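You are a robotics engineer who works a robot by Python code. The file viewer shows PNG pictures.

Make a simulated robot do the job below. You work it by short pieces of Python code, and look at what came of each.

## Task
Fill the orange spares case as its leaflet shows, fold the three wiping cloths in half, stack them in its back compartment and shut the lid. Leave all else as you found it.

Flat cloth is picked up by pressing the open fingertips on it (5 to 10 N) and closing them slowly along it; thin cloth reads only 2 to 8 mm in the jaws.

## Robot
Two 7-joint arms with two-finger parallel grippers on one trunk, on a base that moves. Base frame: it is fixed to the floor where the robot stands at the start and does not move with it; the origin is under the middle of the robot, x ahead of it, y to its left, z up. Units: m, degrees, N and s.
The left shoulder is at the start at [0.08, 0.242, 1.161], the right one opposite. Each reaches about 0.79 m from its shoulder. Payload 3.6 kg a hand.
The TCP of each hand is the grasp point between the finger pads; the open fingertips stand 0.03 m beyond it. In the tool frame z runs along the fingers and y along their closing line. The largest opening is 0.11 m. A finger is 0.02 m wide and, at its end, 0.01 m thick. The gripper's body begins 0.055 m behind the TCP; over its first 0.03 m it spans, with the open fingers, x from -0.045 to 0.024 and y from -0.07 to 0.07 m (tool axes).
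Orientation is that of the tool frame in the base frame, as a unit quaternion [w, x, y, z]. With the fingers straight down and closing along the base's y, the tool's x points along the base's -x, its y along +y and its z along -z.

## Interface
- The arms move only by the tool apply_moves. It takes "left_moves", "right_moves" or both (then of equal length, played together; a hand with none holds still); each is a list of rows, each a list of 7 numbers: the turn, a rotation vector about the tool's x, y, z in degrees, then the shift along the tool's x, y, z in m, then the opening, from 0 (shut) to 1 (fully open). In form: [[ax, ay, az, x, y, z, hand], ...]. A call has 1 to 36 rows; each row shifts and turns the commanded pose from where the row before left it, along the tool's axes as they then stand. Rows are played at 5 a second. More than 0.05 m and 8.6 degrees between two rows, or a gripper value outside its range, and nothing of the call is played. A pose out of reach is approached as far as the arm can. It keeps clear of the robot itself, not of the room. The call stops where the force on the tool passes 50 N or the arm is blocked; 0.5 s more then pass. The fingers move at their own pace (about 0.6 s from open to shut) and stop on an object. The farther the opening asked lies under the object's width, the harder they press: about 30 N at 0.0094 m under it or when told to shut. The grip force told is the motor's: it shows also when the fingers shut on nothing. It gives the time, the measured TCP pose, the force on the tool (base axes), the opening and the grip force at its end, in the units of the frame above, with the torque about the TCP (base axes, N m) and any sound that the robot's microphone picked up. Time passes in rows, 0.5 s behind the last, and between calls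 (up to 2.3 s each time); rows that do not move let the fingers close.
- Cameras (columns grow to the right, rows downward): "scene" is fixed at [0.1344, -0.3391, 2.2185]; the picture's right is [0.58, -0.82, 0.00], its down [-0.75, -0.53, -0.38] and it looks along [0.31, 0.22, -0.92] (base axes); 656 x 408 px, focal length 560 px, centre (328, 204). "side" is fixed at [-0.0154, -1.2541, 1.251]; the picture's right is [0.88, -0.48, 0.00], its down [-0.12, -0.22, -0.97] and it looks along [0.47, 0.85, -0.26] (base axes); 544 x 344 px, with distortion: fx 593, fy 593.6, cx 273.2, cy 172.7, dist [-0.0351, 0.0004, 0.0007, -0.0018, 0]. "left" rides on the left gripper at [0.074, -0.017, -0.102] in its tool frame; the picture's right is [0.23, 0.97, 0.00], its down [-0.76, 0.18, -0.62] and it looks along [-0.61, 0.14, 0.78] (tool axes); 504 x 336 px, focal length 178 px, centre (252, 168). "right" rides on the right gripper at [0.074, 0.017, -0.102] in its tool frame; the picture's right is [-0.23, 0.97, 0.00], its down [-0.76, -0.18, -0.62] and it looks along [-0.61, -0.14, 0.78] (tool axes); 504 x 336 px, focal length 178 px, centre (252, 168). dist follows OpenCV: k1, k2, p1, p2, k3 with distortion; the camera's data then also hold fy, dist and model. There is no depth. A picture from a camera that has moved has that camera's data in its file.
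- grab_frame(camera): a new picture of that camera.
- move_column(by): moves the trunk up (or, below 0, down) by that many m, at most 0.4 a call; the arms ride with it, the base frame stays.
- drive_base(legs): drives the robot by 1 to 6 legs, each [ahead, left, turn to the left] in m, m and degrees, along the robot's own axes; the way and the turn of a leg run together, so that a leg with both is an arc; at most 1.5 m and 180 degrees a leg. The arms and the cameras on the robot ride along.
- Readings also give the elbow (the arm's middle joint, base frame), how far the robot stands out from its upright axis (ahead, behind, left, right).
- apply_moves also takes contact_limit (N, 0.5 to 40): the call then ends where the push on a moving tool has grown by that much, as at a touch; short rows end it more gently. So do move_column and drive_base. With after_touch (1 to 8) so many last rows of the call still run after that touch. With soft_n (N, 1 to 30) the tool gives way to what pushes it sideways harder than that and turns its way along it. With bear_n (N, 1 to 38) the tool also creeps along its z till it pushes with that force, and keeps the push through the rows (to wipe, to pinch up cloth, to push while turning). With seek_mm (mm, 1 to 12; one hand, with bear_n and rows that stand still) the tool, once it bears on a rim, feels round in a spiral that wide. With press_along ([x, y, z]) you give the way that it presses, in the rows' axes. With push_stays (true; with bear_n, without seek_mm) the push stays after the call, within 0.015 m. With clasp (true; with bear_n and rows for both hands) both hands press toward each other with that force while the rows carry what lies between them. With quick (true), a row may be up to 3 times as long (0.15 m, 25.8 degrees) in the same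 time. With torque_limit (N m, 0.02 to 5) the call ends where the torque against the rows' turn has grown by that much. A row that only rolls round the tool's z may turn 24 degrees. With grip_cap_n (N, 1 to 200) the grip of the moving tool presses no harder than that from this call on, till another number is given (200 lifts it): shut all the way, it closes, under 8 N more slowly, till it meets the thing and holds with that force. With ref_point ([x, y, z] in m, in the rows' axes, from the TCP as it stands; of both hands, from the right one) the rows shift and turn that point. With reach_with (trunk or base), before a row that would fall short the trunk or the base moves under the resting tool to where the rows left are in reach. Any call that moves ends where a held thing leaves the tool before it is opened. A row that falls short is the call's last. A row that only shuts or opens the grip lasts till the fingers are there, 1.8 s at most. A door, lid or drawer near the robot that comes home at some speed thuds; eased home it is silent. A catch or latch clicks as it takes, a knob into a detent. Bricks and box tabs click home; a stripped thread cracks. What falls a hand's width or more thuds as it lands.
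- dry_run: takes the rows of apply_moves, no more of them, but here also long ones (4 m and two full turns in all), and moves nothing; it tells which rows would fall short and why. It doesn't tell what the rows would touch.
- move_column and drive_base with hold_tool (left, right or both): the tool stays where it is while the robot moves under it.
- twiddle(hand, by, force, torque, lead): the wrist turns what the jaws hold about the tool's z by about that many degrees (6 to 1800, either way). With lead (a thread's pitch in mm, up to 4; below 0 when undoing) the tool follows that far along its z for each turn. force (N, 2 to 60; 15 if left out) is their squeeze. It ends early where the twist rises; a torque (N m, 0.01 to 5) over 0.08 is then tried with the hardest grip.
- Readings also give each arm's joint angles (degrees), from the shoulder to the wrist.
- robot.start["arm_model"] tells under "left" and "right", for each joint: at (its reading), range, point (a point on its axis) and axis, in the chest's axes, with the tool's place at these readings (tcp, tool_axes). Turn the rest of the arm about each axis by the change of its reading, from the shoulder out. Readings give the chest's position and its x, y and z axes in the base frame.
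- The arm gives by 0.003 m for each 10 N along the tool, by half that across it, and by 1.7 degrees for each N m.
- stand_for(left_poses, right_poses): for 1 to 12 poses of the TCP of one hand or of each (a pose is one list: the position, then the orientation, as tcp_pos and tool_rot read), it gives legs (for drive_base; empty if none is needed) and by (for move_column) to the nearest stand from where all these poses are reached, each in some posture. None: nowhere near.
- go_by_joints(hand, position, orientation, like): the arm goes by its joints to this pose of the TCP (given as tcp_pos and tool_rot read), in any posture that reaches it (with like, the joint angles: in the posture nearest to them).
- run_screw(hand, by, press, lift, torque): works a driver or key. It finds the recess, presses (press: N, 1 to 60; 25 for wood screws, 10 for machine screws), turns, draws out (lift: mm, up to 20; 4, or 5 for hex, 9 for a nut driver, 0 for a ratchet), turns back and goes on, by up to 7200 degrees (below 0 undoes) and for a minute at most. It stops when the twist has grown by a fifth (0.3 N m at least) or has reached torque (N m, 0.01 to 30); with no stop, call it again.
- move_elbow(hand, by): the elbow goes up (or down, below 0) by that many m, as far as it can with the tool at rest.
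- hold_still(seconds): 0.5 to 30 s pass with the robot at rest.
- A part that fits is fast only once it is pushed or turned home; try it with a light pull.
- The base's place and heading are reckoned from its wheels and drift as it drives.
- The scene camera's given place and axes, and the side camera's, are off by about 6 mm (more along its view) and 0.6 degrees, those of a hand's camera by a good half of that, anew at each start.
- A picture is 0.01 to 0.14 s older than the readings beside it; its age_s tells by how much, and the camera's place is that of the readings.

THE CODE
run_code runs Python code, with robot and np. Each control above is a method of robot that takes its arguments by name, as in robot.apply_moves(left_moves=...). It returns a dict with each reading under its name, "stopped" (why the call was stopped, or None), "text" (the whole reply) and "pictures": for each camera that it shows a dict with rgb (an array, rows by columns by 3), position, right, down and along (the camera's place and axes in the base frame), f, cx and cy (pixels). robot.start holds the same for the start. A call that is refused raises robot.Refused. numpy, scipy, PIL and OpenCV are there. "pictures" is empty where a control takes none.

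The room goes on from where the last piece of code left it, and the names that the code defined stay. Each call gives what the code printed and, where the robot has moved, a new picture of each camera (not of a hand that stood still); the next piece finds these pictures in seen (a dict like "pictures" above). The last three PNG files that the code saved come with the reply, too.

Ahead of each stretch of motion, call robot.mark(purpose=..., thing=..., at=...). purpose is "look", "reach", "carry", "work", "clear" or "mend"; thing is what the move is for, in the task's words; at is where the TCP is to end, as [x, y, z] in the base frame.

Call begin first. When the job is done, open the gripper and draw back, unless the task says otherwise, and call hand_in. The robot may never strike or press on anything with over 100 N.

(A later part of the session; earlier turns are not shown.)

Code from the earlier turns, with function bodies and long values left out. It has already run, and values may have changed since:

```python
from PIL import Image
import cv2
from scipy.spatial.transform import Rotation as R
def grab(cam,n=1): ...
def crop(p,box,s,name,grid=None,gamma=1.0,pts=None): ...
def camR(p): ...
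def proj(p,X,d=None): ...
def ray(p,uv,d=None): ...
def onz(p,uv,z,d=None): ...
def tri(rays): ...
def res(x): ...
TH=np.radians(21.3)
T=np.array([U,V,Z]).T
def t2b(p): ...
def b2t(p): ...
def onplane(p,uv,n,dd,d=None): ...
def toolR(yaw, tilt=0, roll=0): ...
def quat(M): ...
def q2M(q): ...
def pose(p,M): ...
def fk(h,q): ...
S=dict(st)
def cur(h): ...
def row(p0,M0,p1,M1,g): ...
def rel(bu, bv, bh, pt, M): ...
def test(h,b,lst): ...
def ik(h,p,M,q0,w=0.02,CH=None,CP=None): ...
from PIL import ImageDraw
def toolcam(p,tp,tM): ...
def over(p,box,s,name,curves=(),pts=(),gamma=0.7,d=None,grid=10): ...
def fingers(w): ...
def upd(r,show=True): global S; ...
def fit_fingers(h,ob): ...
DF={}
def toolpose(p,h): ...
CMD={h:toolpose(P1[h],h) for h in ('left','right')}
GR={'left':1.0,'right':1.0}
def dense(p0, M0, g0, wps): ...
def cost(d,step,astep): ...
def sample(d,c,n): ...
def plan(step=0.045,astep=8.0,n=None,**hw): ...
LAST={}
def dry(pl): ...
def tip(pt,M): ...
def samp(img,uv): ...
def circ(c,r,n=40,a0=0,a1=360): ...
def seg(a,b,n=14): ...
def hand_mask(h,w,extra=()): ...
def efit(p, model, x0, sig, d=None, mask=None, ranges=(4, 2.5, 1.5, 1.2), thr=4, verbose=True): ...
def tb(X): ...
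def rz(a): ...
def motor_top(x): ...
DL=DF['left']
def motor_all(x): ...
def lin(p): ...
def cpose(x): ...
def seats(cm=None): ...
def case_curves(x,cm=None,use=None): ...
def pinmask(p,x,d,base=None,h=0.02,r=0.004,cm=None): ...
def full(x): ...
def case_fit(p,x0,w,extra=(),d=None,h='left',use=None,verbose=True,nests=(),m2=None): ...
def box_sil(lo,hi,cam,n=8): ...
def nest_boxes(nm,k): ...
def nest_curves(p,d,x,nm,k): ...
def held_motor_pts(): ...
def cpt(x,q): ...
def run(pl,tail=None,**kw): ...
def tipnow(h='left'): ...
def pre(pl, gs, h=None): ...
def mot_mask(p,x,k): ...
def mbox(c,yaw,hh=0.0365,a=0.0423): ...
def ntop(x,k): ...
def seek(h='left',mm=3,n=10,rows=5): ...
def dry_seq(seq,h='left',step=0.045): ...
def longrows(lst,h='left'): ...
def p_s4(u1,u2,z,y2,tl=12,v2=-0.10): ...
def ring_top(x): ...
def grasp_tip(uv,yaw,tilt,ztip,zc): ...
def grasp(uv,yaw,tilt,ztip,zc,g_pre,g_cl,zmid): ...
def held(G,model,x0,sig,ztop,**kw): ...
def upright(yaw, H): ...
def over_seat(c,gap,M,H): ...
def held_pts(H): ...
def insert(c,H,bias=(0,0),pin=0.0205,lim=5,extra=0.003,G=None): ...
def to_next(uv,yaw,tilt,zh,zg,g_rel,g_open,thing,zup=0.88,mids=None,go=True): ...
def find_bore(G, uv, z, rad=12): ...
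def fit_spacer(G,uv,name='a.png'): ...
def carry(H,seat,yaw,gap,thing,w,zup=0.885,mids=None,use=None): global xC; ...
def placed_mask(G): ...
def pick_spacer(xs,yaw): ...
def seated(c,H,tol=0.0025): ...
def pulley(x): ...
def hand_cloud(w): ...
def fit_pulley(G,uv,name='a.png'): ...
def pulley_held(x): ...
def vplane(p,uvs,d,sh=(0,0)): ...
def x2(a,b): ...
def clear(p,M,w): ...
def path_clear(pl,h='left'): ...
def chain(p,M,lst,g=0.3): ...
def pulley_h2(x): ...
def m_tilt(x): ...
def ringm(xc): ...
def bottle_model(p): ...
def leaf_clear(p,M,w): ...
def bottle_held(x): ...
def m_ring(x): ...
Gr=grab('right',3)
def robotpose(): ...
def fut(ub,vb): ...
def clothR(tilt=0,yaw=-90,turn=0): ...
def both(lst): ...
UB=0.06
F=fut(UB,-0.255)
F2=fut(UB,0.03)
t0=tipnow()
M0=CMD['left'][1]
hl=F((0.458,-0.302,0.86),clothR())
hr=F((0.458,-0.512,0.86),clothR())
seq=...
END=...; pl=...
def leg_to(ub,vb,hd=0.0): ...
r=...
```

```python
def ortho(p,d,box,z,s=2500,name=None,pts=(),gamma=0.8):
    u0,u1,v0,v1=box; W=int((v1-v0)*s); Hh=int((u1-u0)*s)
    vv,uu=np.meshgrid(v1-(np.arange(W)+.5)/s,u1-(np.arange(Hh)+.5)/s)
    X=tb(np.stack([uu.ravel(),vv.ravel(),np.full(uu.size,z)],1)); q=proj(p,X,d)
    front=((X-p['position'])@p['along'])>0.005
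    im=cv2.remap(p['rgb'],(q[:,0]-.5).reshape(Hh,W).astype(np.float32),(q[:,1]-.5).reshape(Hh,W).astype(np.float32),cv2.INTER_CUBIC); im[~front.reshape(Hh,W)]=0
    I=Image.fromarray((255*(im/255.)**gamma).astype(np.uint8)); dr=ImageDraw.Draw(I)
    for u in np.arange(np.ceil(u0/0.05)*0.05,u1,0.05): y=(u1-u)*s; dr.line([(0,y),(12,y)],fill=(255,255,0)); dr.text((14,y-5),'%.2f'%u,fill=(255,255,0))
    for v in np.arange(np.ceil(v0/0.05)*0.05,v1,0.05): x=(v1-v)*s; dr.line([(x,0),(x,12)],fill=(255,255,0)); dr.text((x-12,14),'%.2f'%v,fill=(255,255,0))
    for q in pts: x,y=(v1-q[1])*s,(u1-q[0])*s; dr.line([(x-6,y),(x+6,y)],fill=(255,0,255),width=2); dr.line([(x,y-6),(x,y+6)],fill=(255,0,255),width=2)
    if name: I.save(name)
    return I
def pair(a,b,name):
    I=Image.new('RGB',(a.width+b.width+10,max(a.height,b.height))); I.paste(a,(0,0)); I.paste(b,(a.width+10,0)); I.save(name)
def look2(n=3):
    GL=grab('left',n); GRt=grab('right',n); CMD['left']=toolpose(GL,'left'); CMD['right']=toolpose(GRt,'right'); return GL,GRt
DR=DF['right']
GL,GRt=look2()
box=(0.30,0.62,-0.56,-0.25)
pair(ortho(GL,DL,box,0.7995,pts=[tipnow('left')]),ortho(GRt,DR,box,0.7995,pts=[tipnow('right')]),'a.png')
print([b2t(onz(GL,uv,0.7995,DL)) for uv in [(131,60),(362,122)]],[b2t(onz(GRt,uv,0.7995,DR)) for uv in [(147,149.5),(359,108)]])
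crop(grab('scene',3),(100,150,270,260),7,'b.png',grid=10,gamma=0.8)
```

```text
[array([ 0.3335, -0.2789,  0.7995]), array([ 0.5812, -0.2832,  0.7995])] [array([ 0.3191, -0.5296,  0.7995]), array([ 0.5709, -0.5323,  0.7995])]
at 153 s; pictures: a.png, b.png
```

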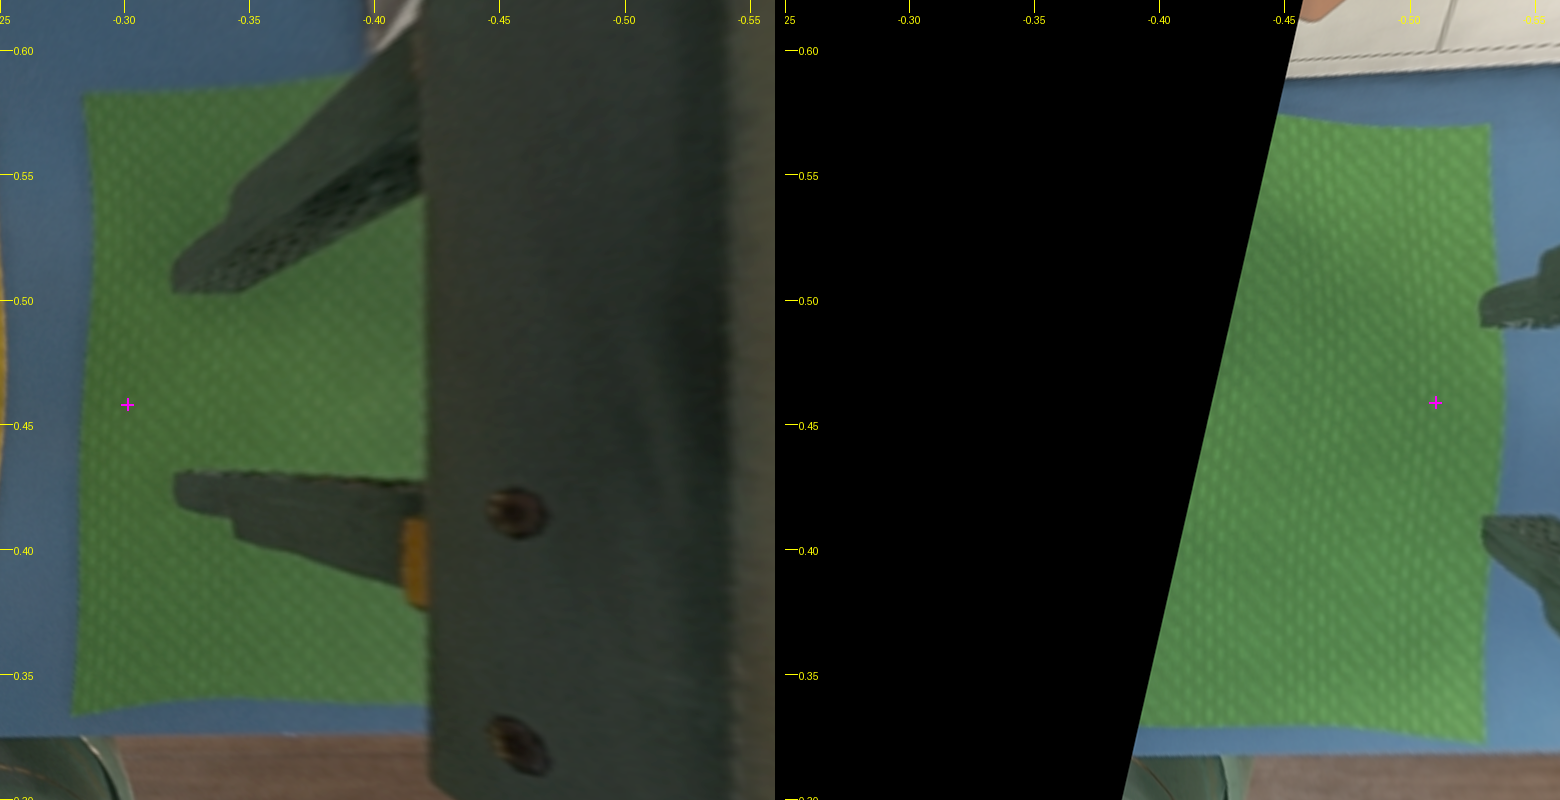

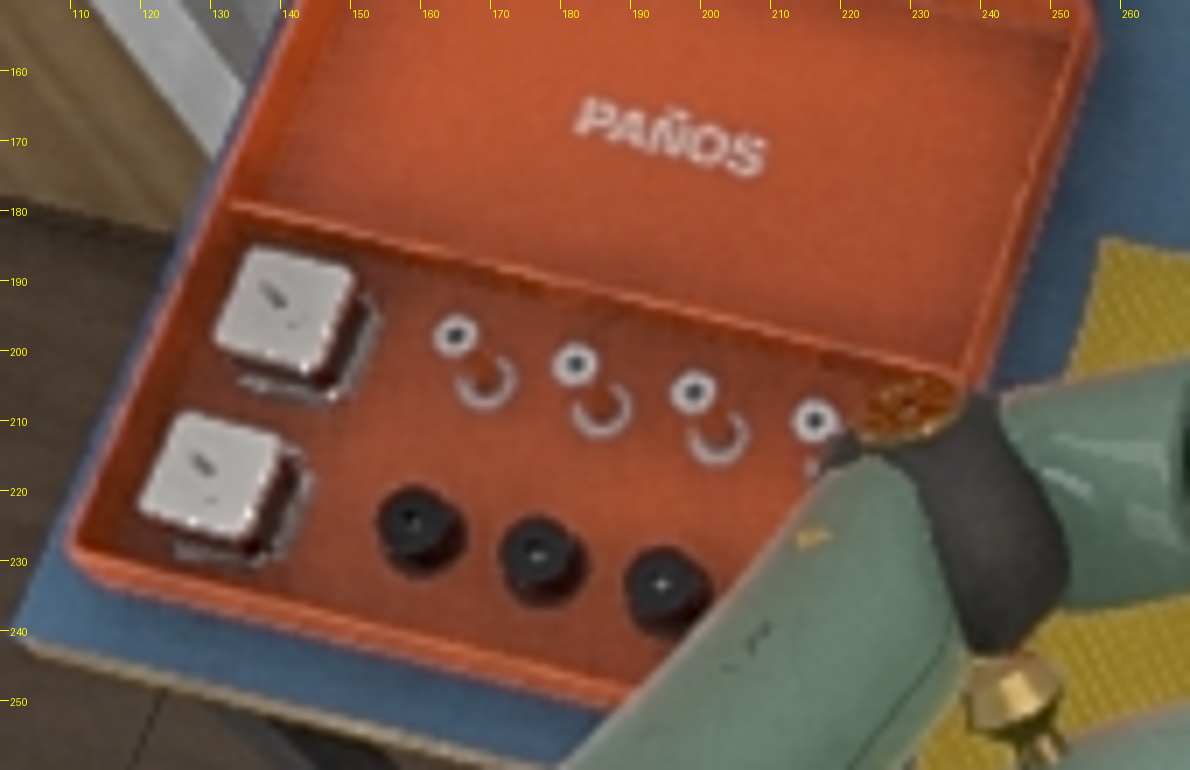

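```python
def both_state():
    for h in ('left','right'): print(h,'tip',tipnow(h),'F',b2t(S[h+'_force']),'w',S[h+'_grip_width'],'gf',S[h+'_grasp_force'])
def run2(rows_l,rows_r,**kw):
    r=upd(robot.apply_moves(left_moves=rows_l,right_moves=rows_r,**kw),show=False); LAST['r']=r
    for h,rows in (('left',rows_l),('right',rows_r)):
        CMD[h]=toolpose(r['pictures'][h],h) if h in r['pictures'] else cur(h); GR[h]=rows[-1][6]
    print('stopped',r['stopped'],[l for l in r['text'].split('\n') if not l.startswith(('left_','right_','trunk t','robot x','stands','chest','left joints','right joints'))]); both_state(); return r
Mc=clothR(0,-90,-1.0)
PL=(0.459,-0.302); PR=(0.4475,-0.518)
pl=plan(step=0.025,left=[(tip([*PL,0.83],Mc),Mc,None,0.01),(tip([*PL,0.809],Mc),Mc,0.45)],right=[(tip([*PR,0.83],Mc),Mc,None,0.01),(tip([*PR,0.809],Mc),Mc,0.45)])
if dry(pl):
    r=run(pl)
    robot.mark(purpose='work',thing='pinch the green cloth on its centre line',at=list(tip([*PL,0.80],Mc)))
    z=[[0,0,0,0,0,0,0.45]]*6
    r=run2(z,z,bear_n=7)
    GL,GRt=look2()
    pair(Image.fromarray(GL['rgb']).crop((100,40,400,200)).resize((900,480),Image.BICUBIC),Image.fromarray(GRt['rgb']).crop((100,40,400,200)).resize((900,480),Image.BICUBIC),'a.png')
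```

```text
3 rows: every row is in reach
stopped: None | left t=[ 0.4587 -0.3018  0.8401] F=[0.0, 0.1, -0.1] w=0.049 gf=0.1 | right t=[ 0.4477 -0.5179  0.8394] F=[0.6, 0.3, 0.0] w=0.0506 gf=0.1
left reached minus aimed [-0.3104  0.1623  1.1   ] [-0.0655 -0.094   0.0633]
right reached minus aimed [0.2486 0.076  0.4   ] [-0.0571  0.3189  0.2227]
["left joints allow a turn about the tool's z of: [200.0, -140.0]", "right joints allow a turn about the tool's z of: [250.0, -120.0]"]
stopped None ['clock: 156.4']
left tip [ 0.4586 -0.3022  0.8026] F [-0.2731  1.5018  6.4   ] w 0.049 gf 0.0
right tip [ 0.4471 -0.5182  0.7992] F [-1.2949 -0.5684  8.7   ] w 0.0482 gf 2.6
at 156 s; pictures: scene, right, left, side, a.png
```

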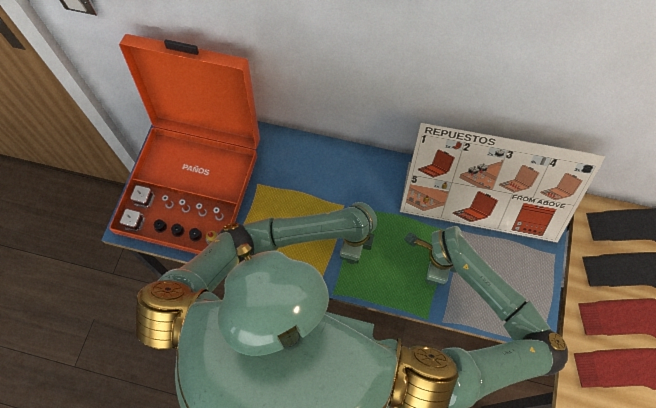

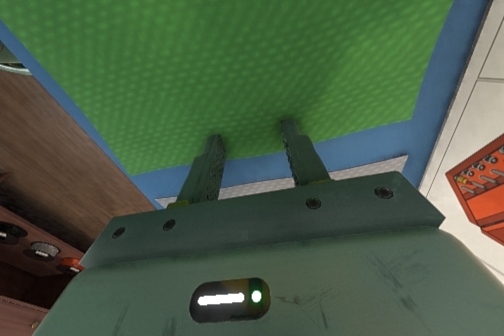

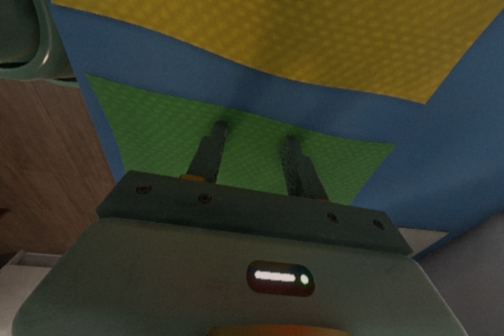

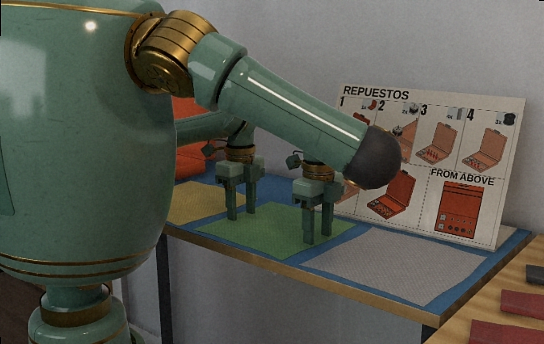

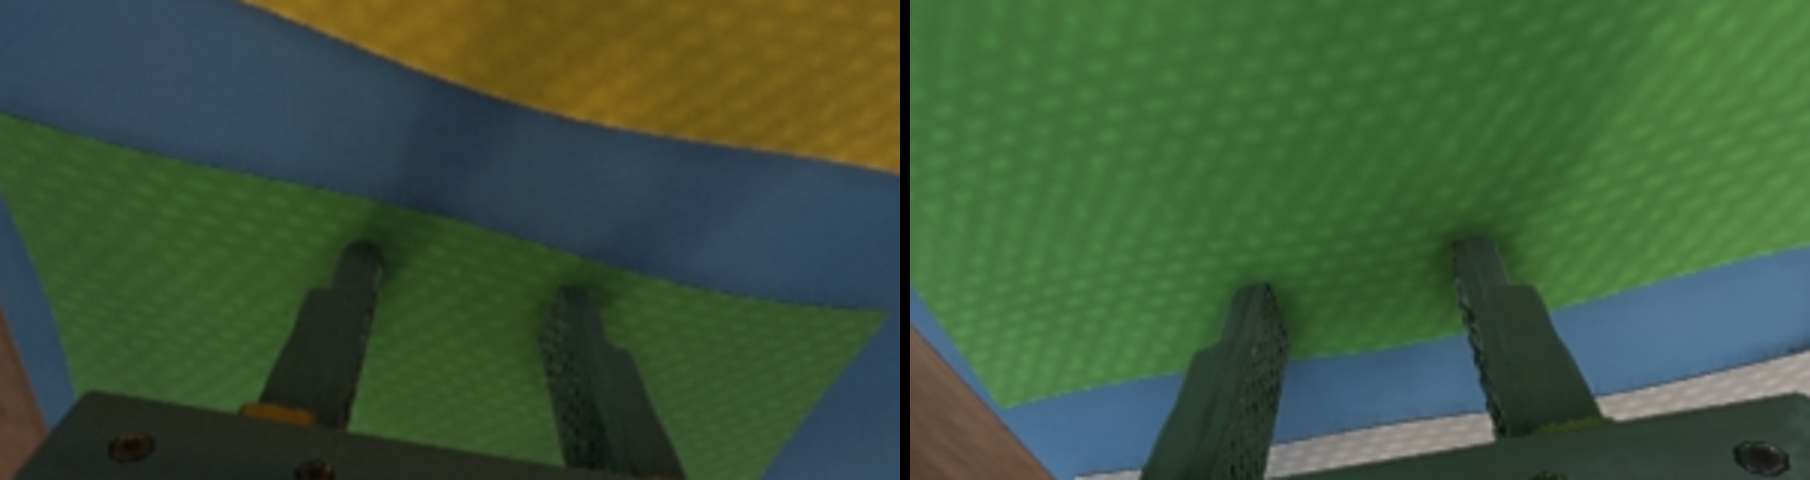

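```python
def show2(name='a.png',n=3,box=(40,0,464,230),s=2.1):
    GL,GRt=look2(n); f=lambda G:Image.fromarray((255*(G['rgb']/255.)**0.75).astype(np.uint8)).crop(box).resize((int((box[2]-box[0])*s),int((box[3]-box[1])*s)),Image.BICUBIC)
    pair(f(GL),f(GRt),name); return GL,GRt
z=[[0,0,0,0,0,0,float(g)] for g in list(np.linspace(0.40,0.0,10))+[0,0]]
r=run2(z,z,bear_n=7)
GL,GRt=show2()
crop(grab('side',3),(170,140,380,275),6,'b.png',gamma=0.7)
```

```text
stopped None ['clock: 161.0']
left tip [ 0.458  -0.3027  0.8024] F [-0.7026  1.7766  6.    ] w 0.0023 gf 29.0
right tip [ 0.4467 -0.5178  0.7992] F [-0.6996 -0.6932  8.1   ] w 0.0023 gf 30.2
at 161 s; pictures: scene, right, left, side, a.png, b.png
```

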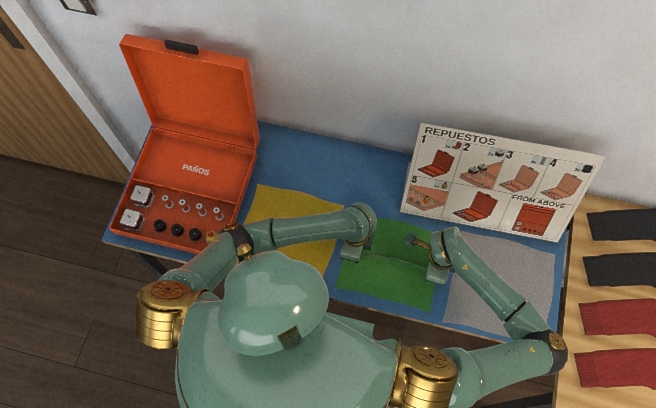

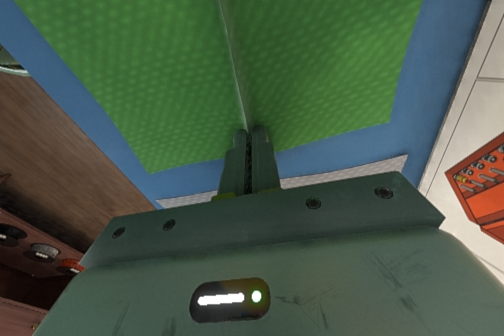

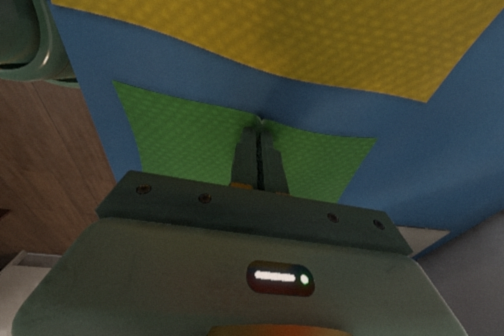

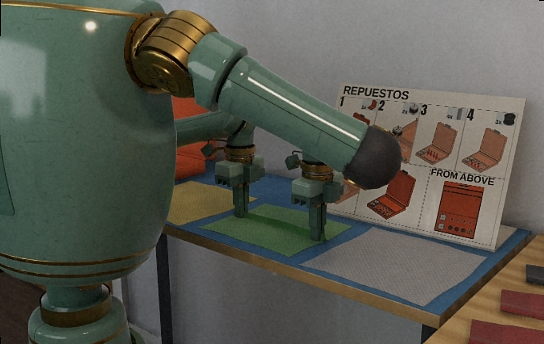

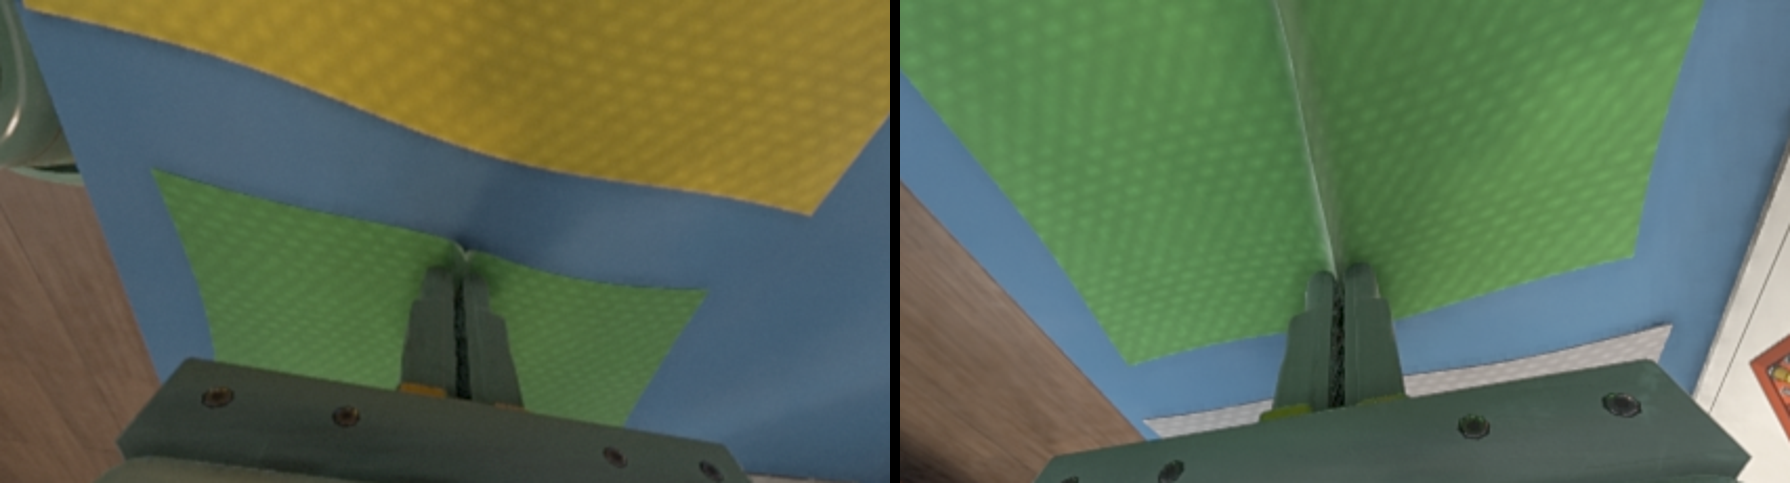

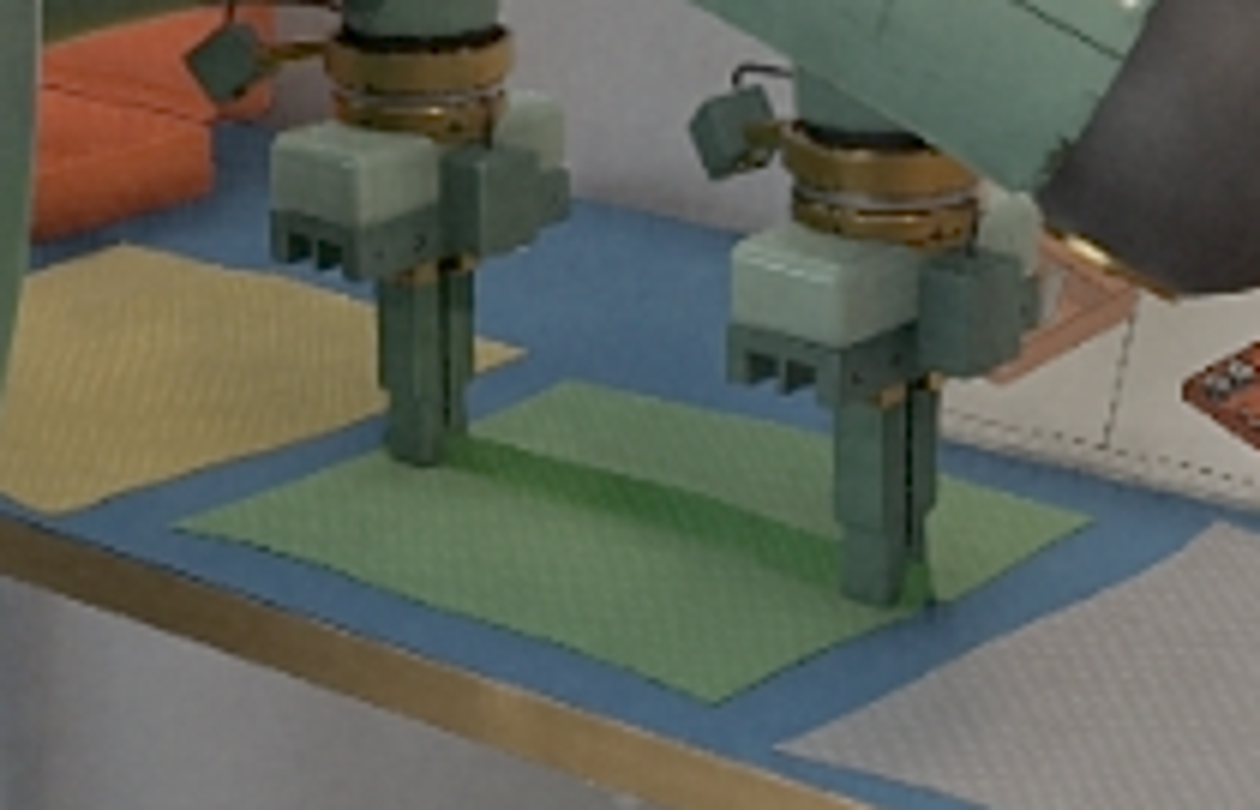

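```python
print([b2t(onz(GL,uv,0.7995,DL)) for uv in [(112,81),(377,138.5)]],[b2t(onz(GRt,uv,0.7995,DR)) for uv in [(150,174.5),(390,122)]])
def move2(wl,wr,step=0.03,**kw):
    pl=plan(step=step,left=wl,right=wr)
    if not dry(pl): return None
    return run2(pl[0]['left_moves'],pl[0]['right_moves'],**kw)
pL,ML=CMD['left']; pR,MR=CMD['right']
robot.mark(purpose='work',thing='fold the green cloth in half',at=list(pL+[0,0,0.155]))
r=move2([(pL+[0,0,0.155],ML,0)],[(pR+[0,0,0.155],MR,0)],step=0.025)
GL,GRt=show2()
crop(grab('side',3),(170,90,380,275),6,'b.png',gamma=0.7)
```

```text
[array([ 0.3499, -0.2791,  0.7995]), array([ 0.5614, -0.282 ,  0.7995])] [array([ 0.3429, -0.531 ,  0.7995]), array([ 0.553 , -0.53  ,  0.7995])]
8 rows: every row is in reach
stopped None ['clock: 163.1']
left tip [ 0.459  -0.3025  0.9546] F [ 0.18   -1.4655 -0.3   ] w 0.0023 gf 29.9
right tip [ 0.4474 -0.5188  0.9511] F [ 0.7675  1.4181 -0.4   ] w 0.0023 gf 30.4
at 164 s; pictures: scene, right, left, side, a.png, b.png
```

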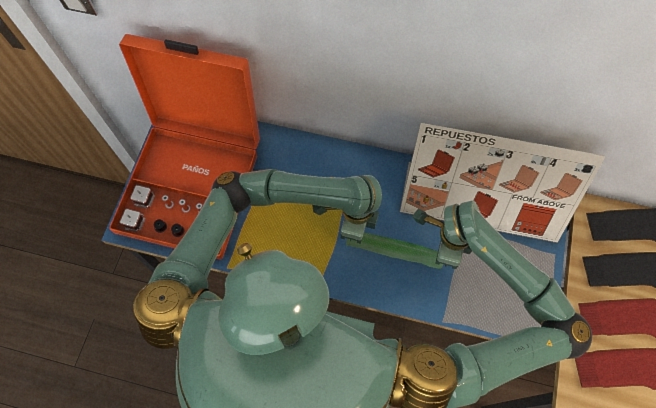

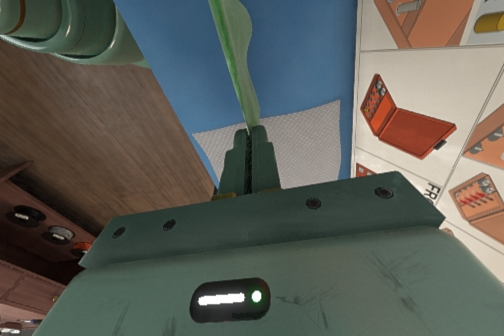

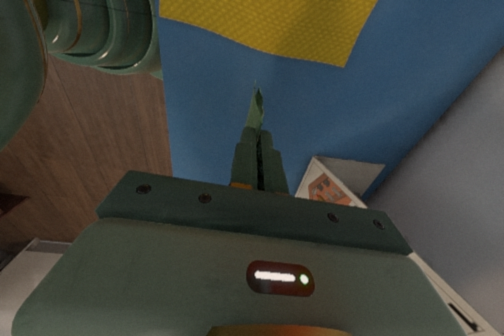

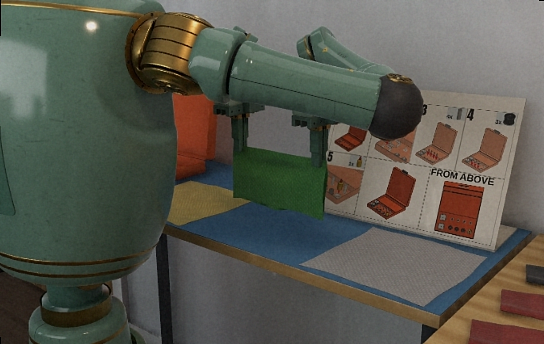

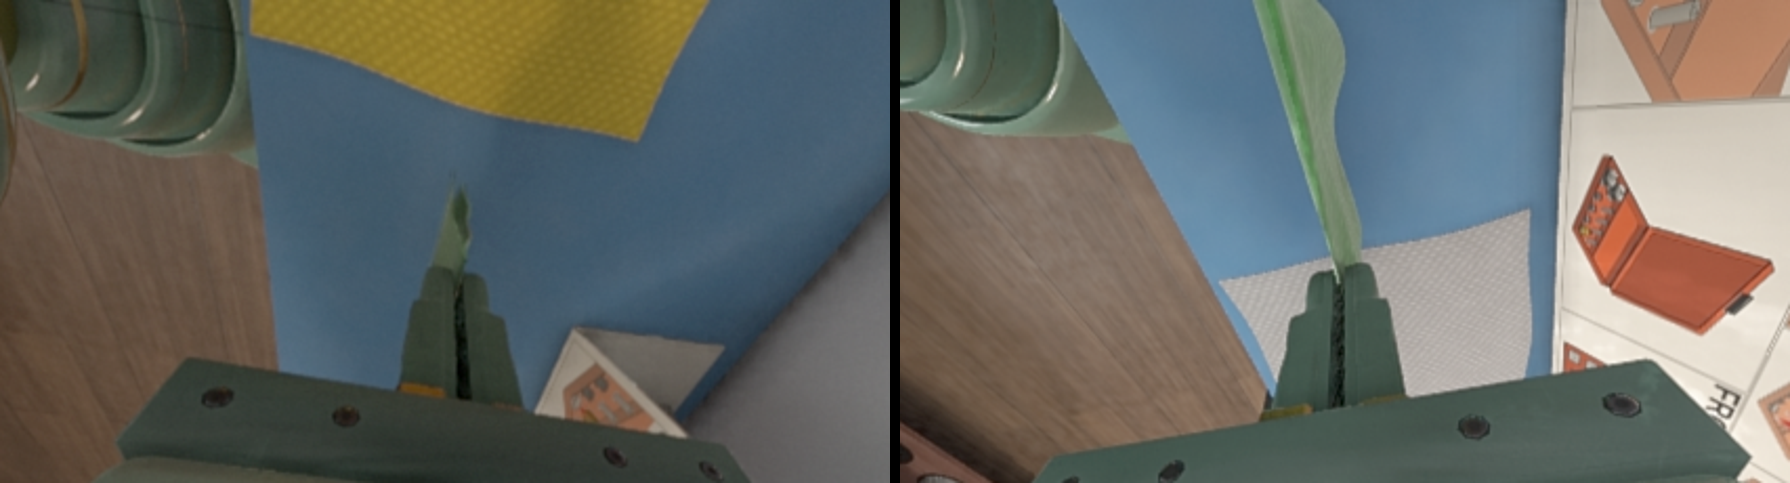

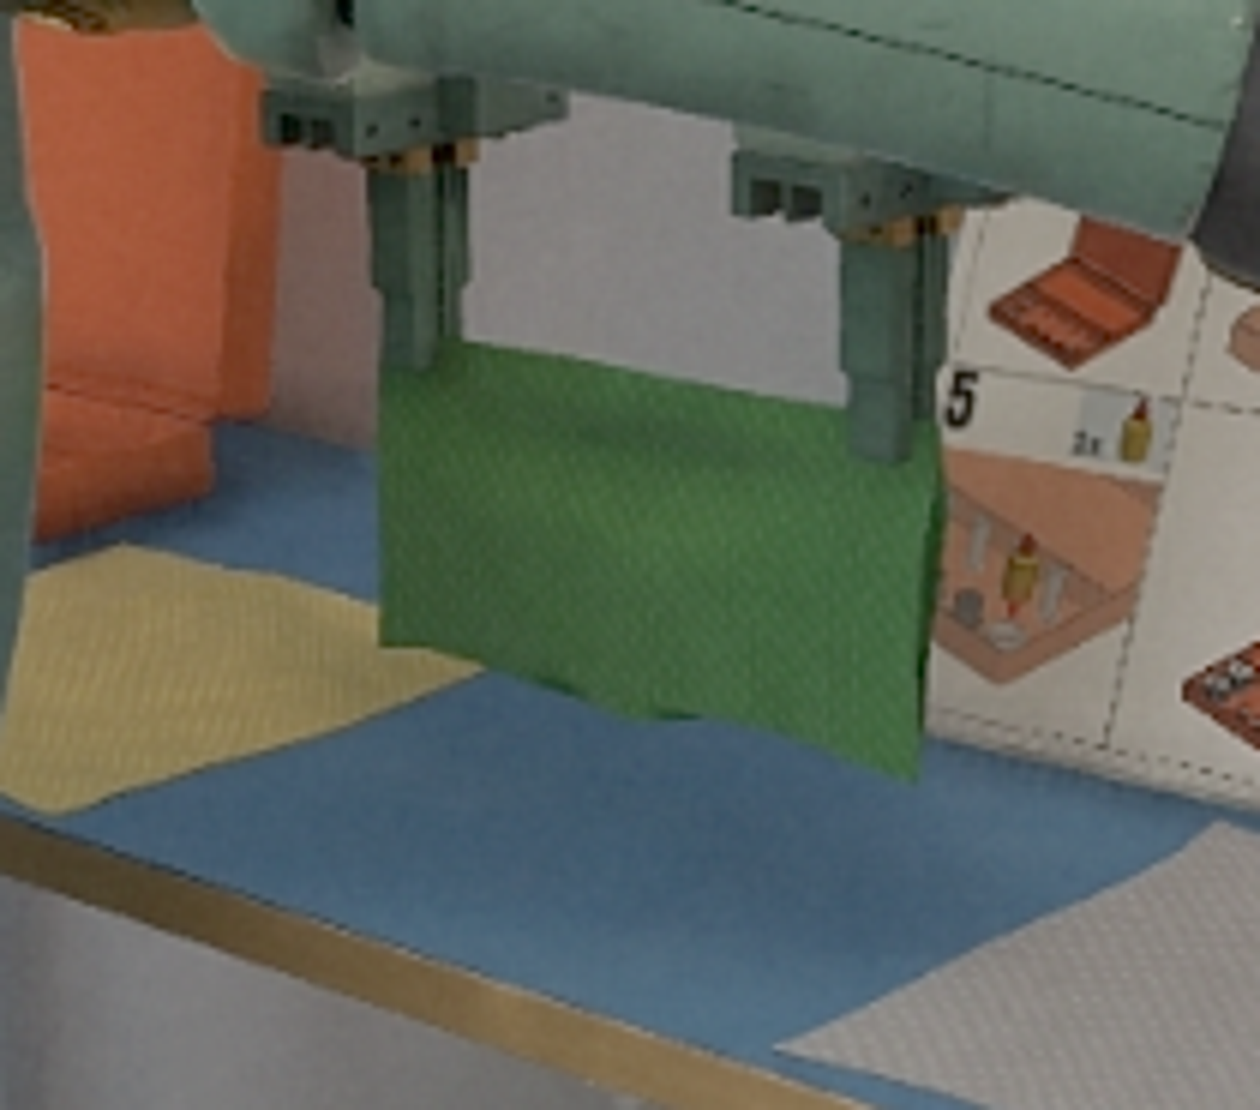

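```python
robot.mark(purpose='carry',thing='green cloth to the back compartment',at=list(tip([0.545,0.289,0.812],clothR(20))))
r=upd(robot.drive_base(legs=[leg_to(UB,0.03)])); x,y,hd=S['robot x, y, heading']; print(b2t([x,y,0]),hd-np.degrees(TH))
GL,GRt=look2(2); both_state()
OFF=np.array([-0.007,-0.213,-0.0035])   # right tip minus left tip, as told
def cw(lst,off=None,gl=None):
    off=OFF if off is None else off; wl=[];wr=[]
    for pt,tl,g,rad in lst:
        M=clothR(tl); wl.append((tip(pt,M),M,g,rad)); wr.append((tip(np.array(pt)+off,M),M,g,rad))
    return wl,wr
wl,wr=cw([((0.575,0.06,0.962),8,0,0.09),((0.61,0.289,0.955),20,0,0.03)])
pl=plan(step=0.035,left=wl,right=wr); END={h:pl[1][h][:2] for h in pl[1]}
o=both([[(tip(np.array([u,0.289,z])+k*OFF,clothR(20)),clothR(20)) for k in (0,1)] for u,z in ((0.65,0.91),(0.545,0.812),(0.53,0.9))])
t=robot.dry_run(**{k:pl[0][k]+o[k] for k in o})['text']; print(t,path_clear(pl,'left'),path_clear(pl,'right'))
```

```text
stopped: None | left t=[ 0.457  -0.0045  0.9843] F=[0.3, -1.0, -0.3] w=0.0023 gf=29.5 | right t=[ 0.4468 -0.2211  0.9811] F=[0.0, 1.7, -0.2] w=0.0023 gf=30.3
[0.0575 0.0379 0.    ] 0.5999999999999979
left tip [ 0.4573 -0.0052  0.9535] F [-0.0837 -1.0407 -0.3   ] w 0.0023 gf 29.5
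right tip [ 0.4468 -0.2211  0.9511] F [ 0.6175  1.5839 -0.2   ] w 0.0023 gf 30.3
every row is in reach [ 64. 158. 152.] [ 70. 165. 148.]
at 166 s; pictures: scene, right, left, side
```

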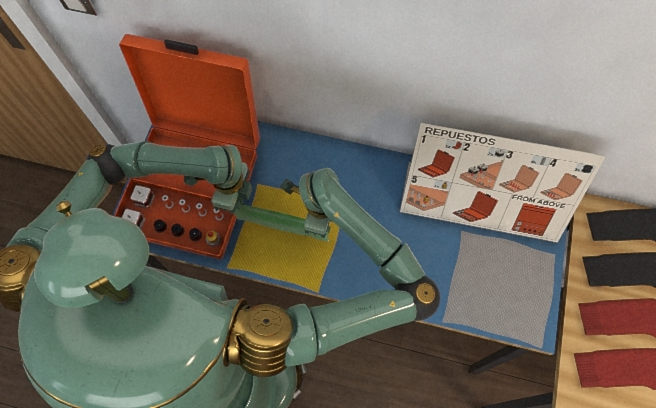

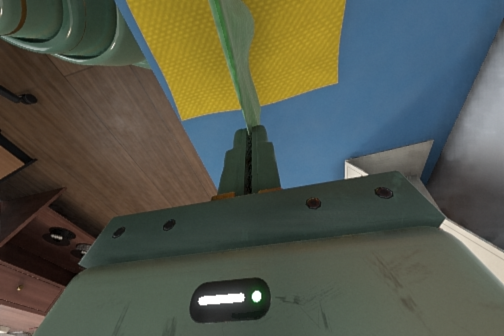

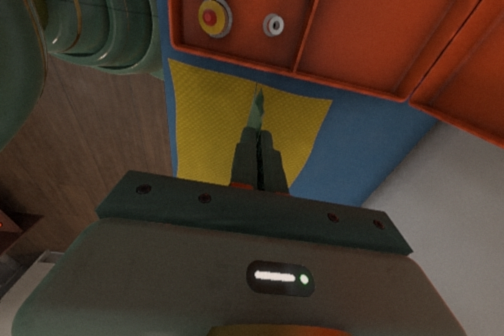

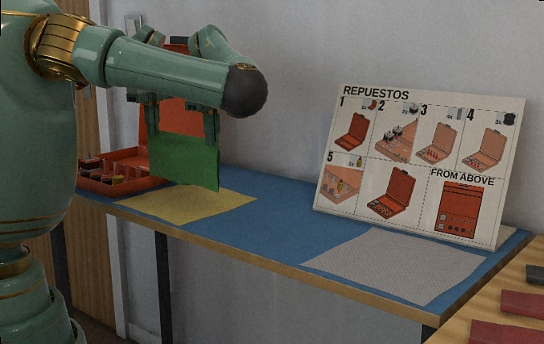

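```python
print('d4 top',b2t(onz(GL,(273,25.5),0.848,DL)),'bottle tip',b2t(onz(GL,(208,18),0.859,DL)),'(were 0.467,0.071 and 0.399,0.064)')
print('yellow L',[b2t(onz(GL,uv,0.7995,DL)) for uv in [(168,59),(332,100.5)]],'yellow R',[b2t(onz(GRt,uv,0.7995,DR)) for uv in [(182,121),(338,84)]])
wl,wr=cw([((0.585,0.03,0.962),8,0,0.08),((0.61,0.289,0.955),20,0,0.03)])
r=move2(wl,wr,step=0.035)
GL,GRt=show2('b.png')
box=(0.43,0.72,-0.02,0.37)
pair(ortho(GL,DL,box,0.803,s=2000,pts=[tipnow('left')]),ortho(GRt,DR,box,0.80,s=2000,pts=[tipnow('right')]),'a.png')
print(S['left_joint angles'],b2t(S['left_elbow']),S['right_joint angles'],b2t(S['right_elbow']))
```

```text
d4 top [0.4601 0.0723 0.848 ] bottle tip [0.3952 0.0642 0.859 ] (were 0.467,0.071 and 0.399,0.064)
yellow L [array([0.332 , 0.0075, 0.7995]), array([0.5824, 0.0034, 0.7995])] yellow R [array([ 0.3211, -0.2435,  0.7995]), array([ 0.5704, -0.2468,  0.7995])]
13 rows: every row is in reach
stopped None ['clock: 169.5']
left tip [0.61   0.289  0.9563] F [-0.2227 -0.0205 -0.3   ] w 0.0023 gf 30.3
right tip [0.6027 0.0755 0.951 ] F [ 0.368   0.3932 -0.7   ] w 0.0023 gf 30.1
[59.6, 39.2, -41.2, 106.1, 95.9, -128.4, -1.5] [0.3371 0.4657 1.0451] [94.9, 5.6, -90.9, 84.1, -144.8, 102.3, -41.5] [ 0.4429 -0.2017  1.168 ]
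at 170 s; pictures: scene, right, left, side, b.png, a.png
```

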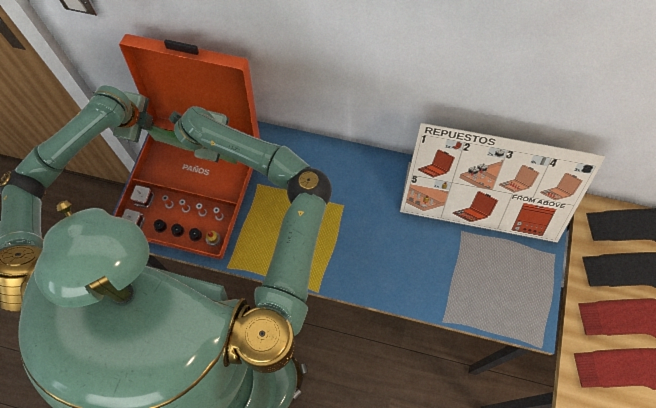

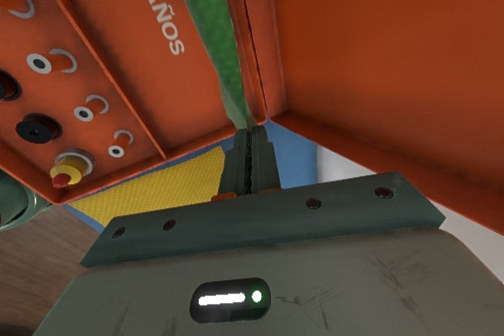

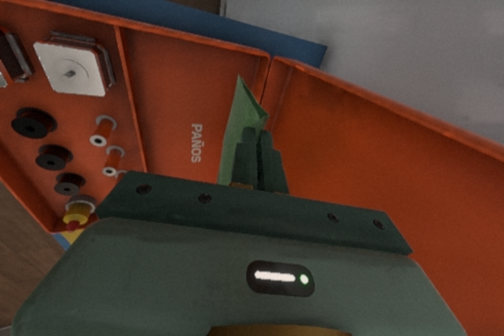

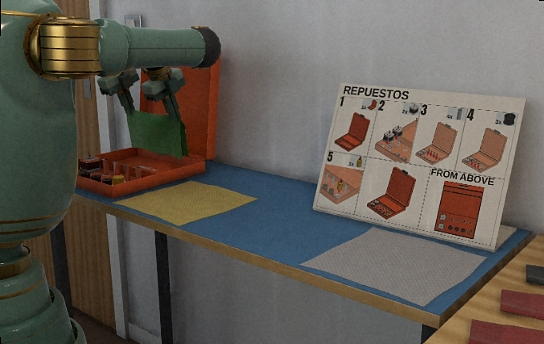

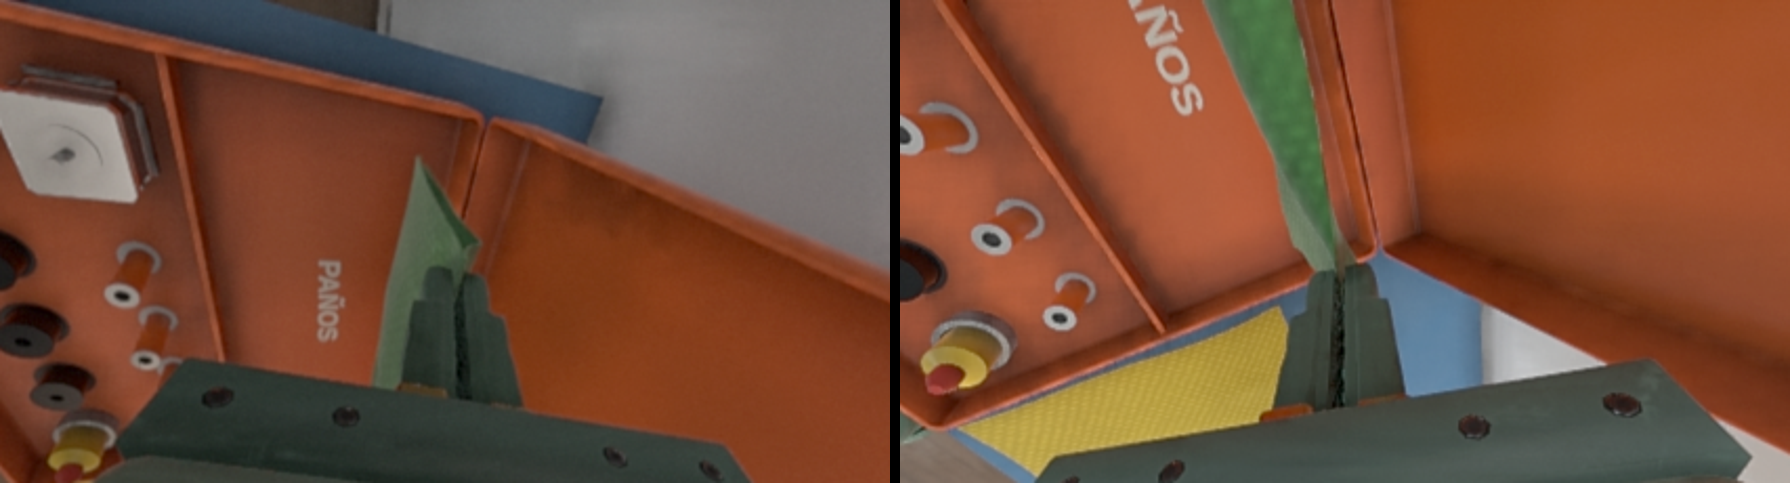

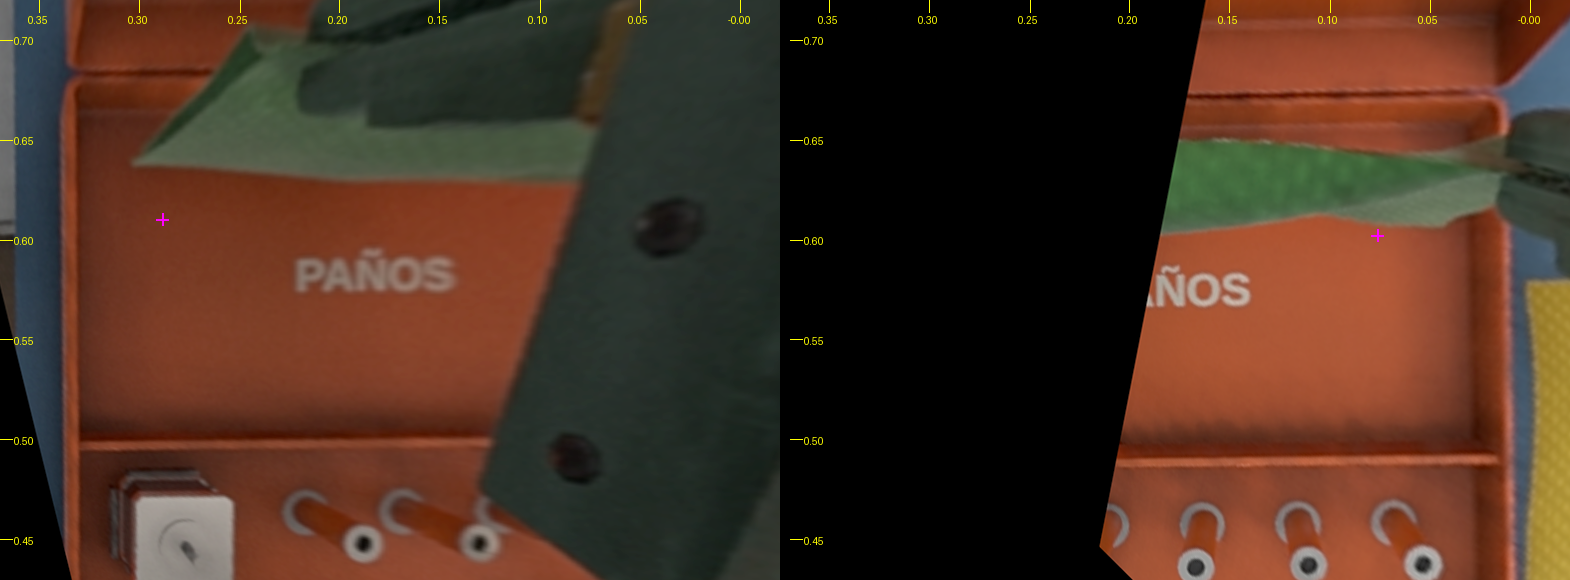

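```python
OFF=np.array([-0.006,-0.2135,-0.0035])
wl,wr=cw([((0.647,0.287,0.927),20,0,0.012),((0.536,0.287,0.817),20,0,0.03)])
r=move2(wl,wr,step=0.013,contact_limit=None) if False else move2(wl,wr,step=0.013)
GL,GRt=show2('b.png')
pair(ortho(GL,DL,box,0.806,s=2000,pts=[tipnow('left')]),ortho(GRt,DR,box,0.803,s=2000,pts=[tipnow('right')]),'a.png')
crop(grab('side',3),(60,100,230,205),7,'c.png',gamma=0.7)
```

```text
17 rows: every row is in reach
stopped None ['clock: 173.8']
left tip [0.5351 0.2867 0.8183] F [0.3885 0.1705 0.2   ] w 0.0023 gf 29.9
right tip [0.5316 0.0726 0.8129] F [ 0.6111  0.1911 -0.5   ] w 0.0023 gf 30.3
at 174 s; pictures: scene, right, left, side, b.png, a.png, c.png
```

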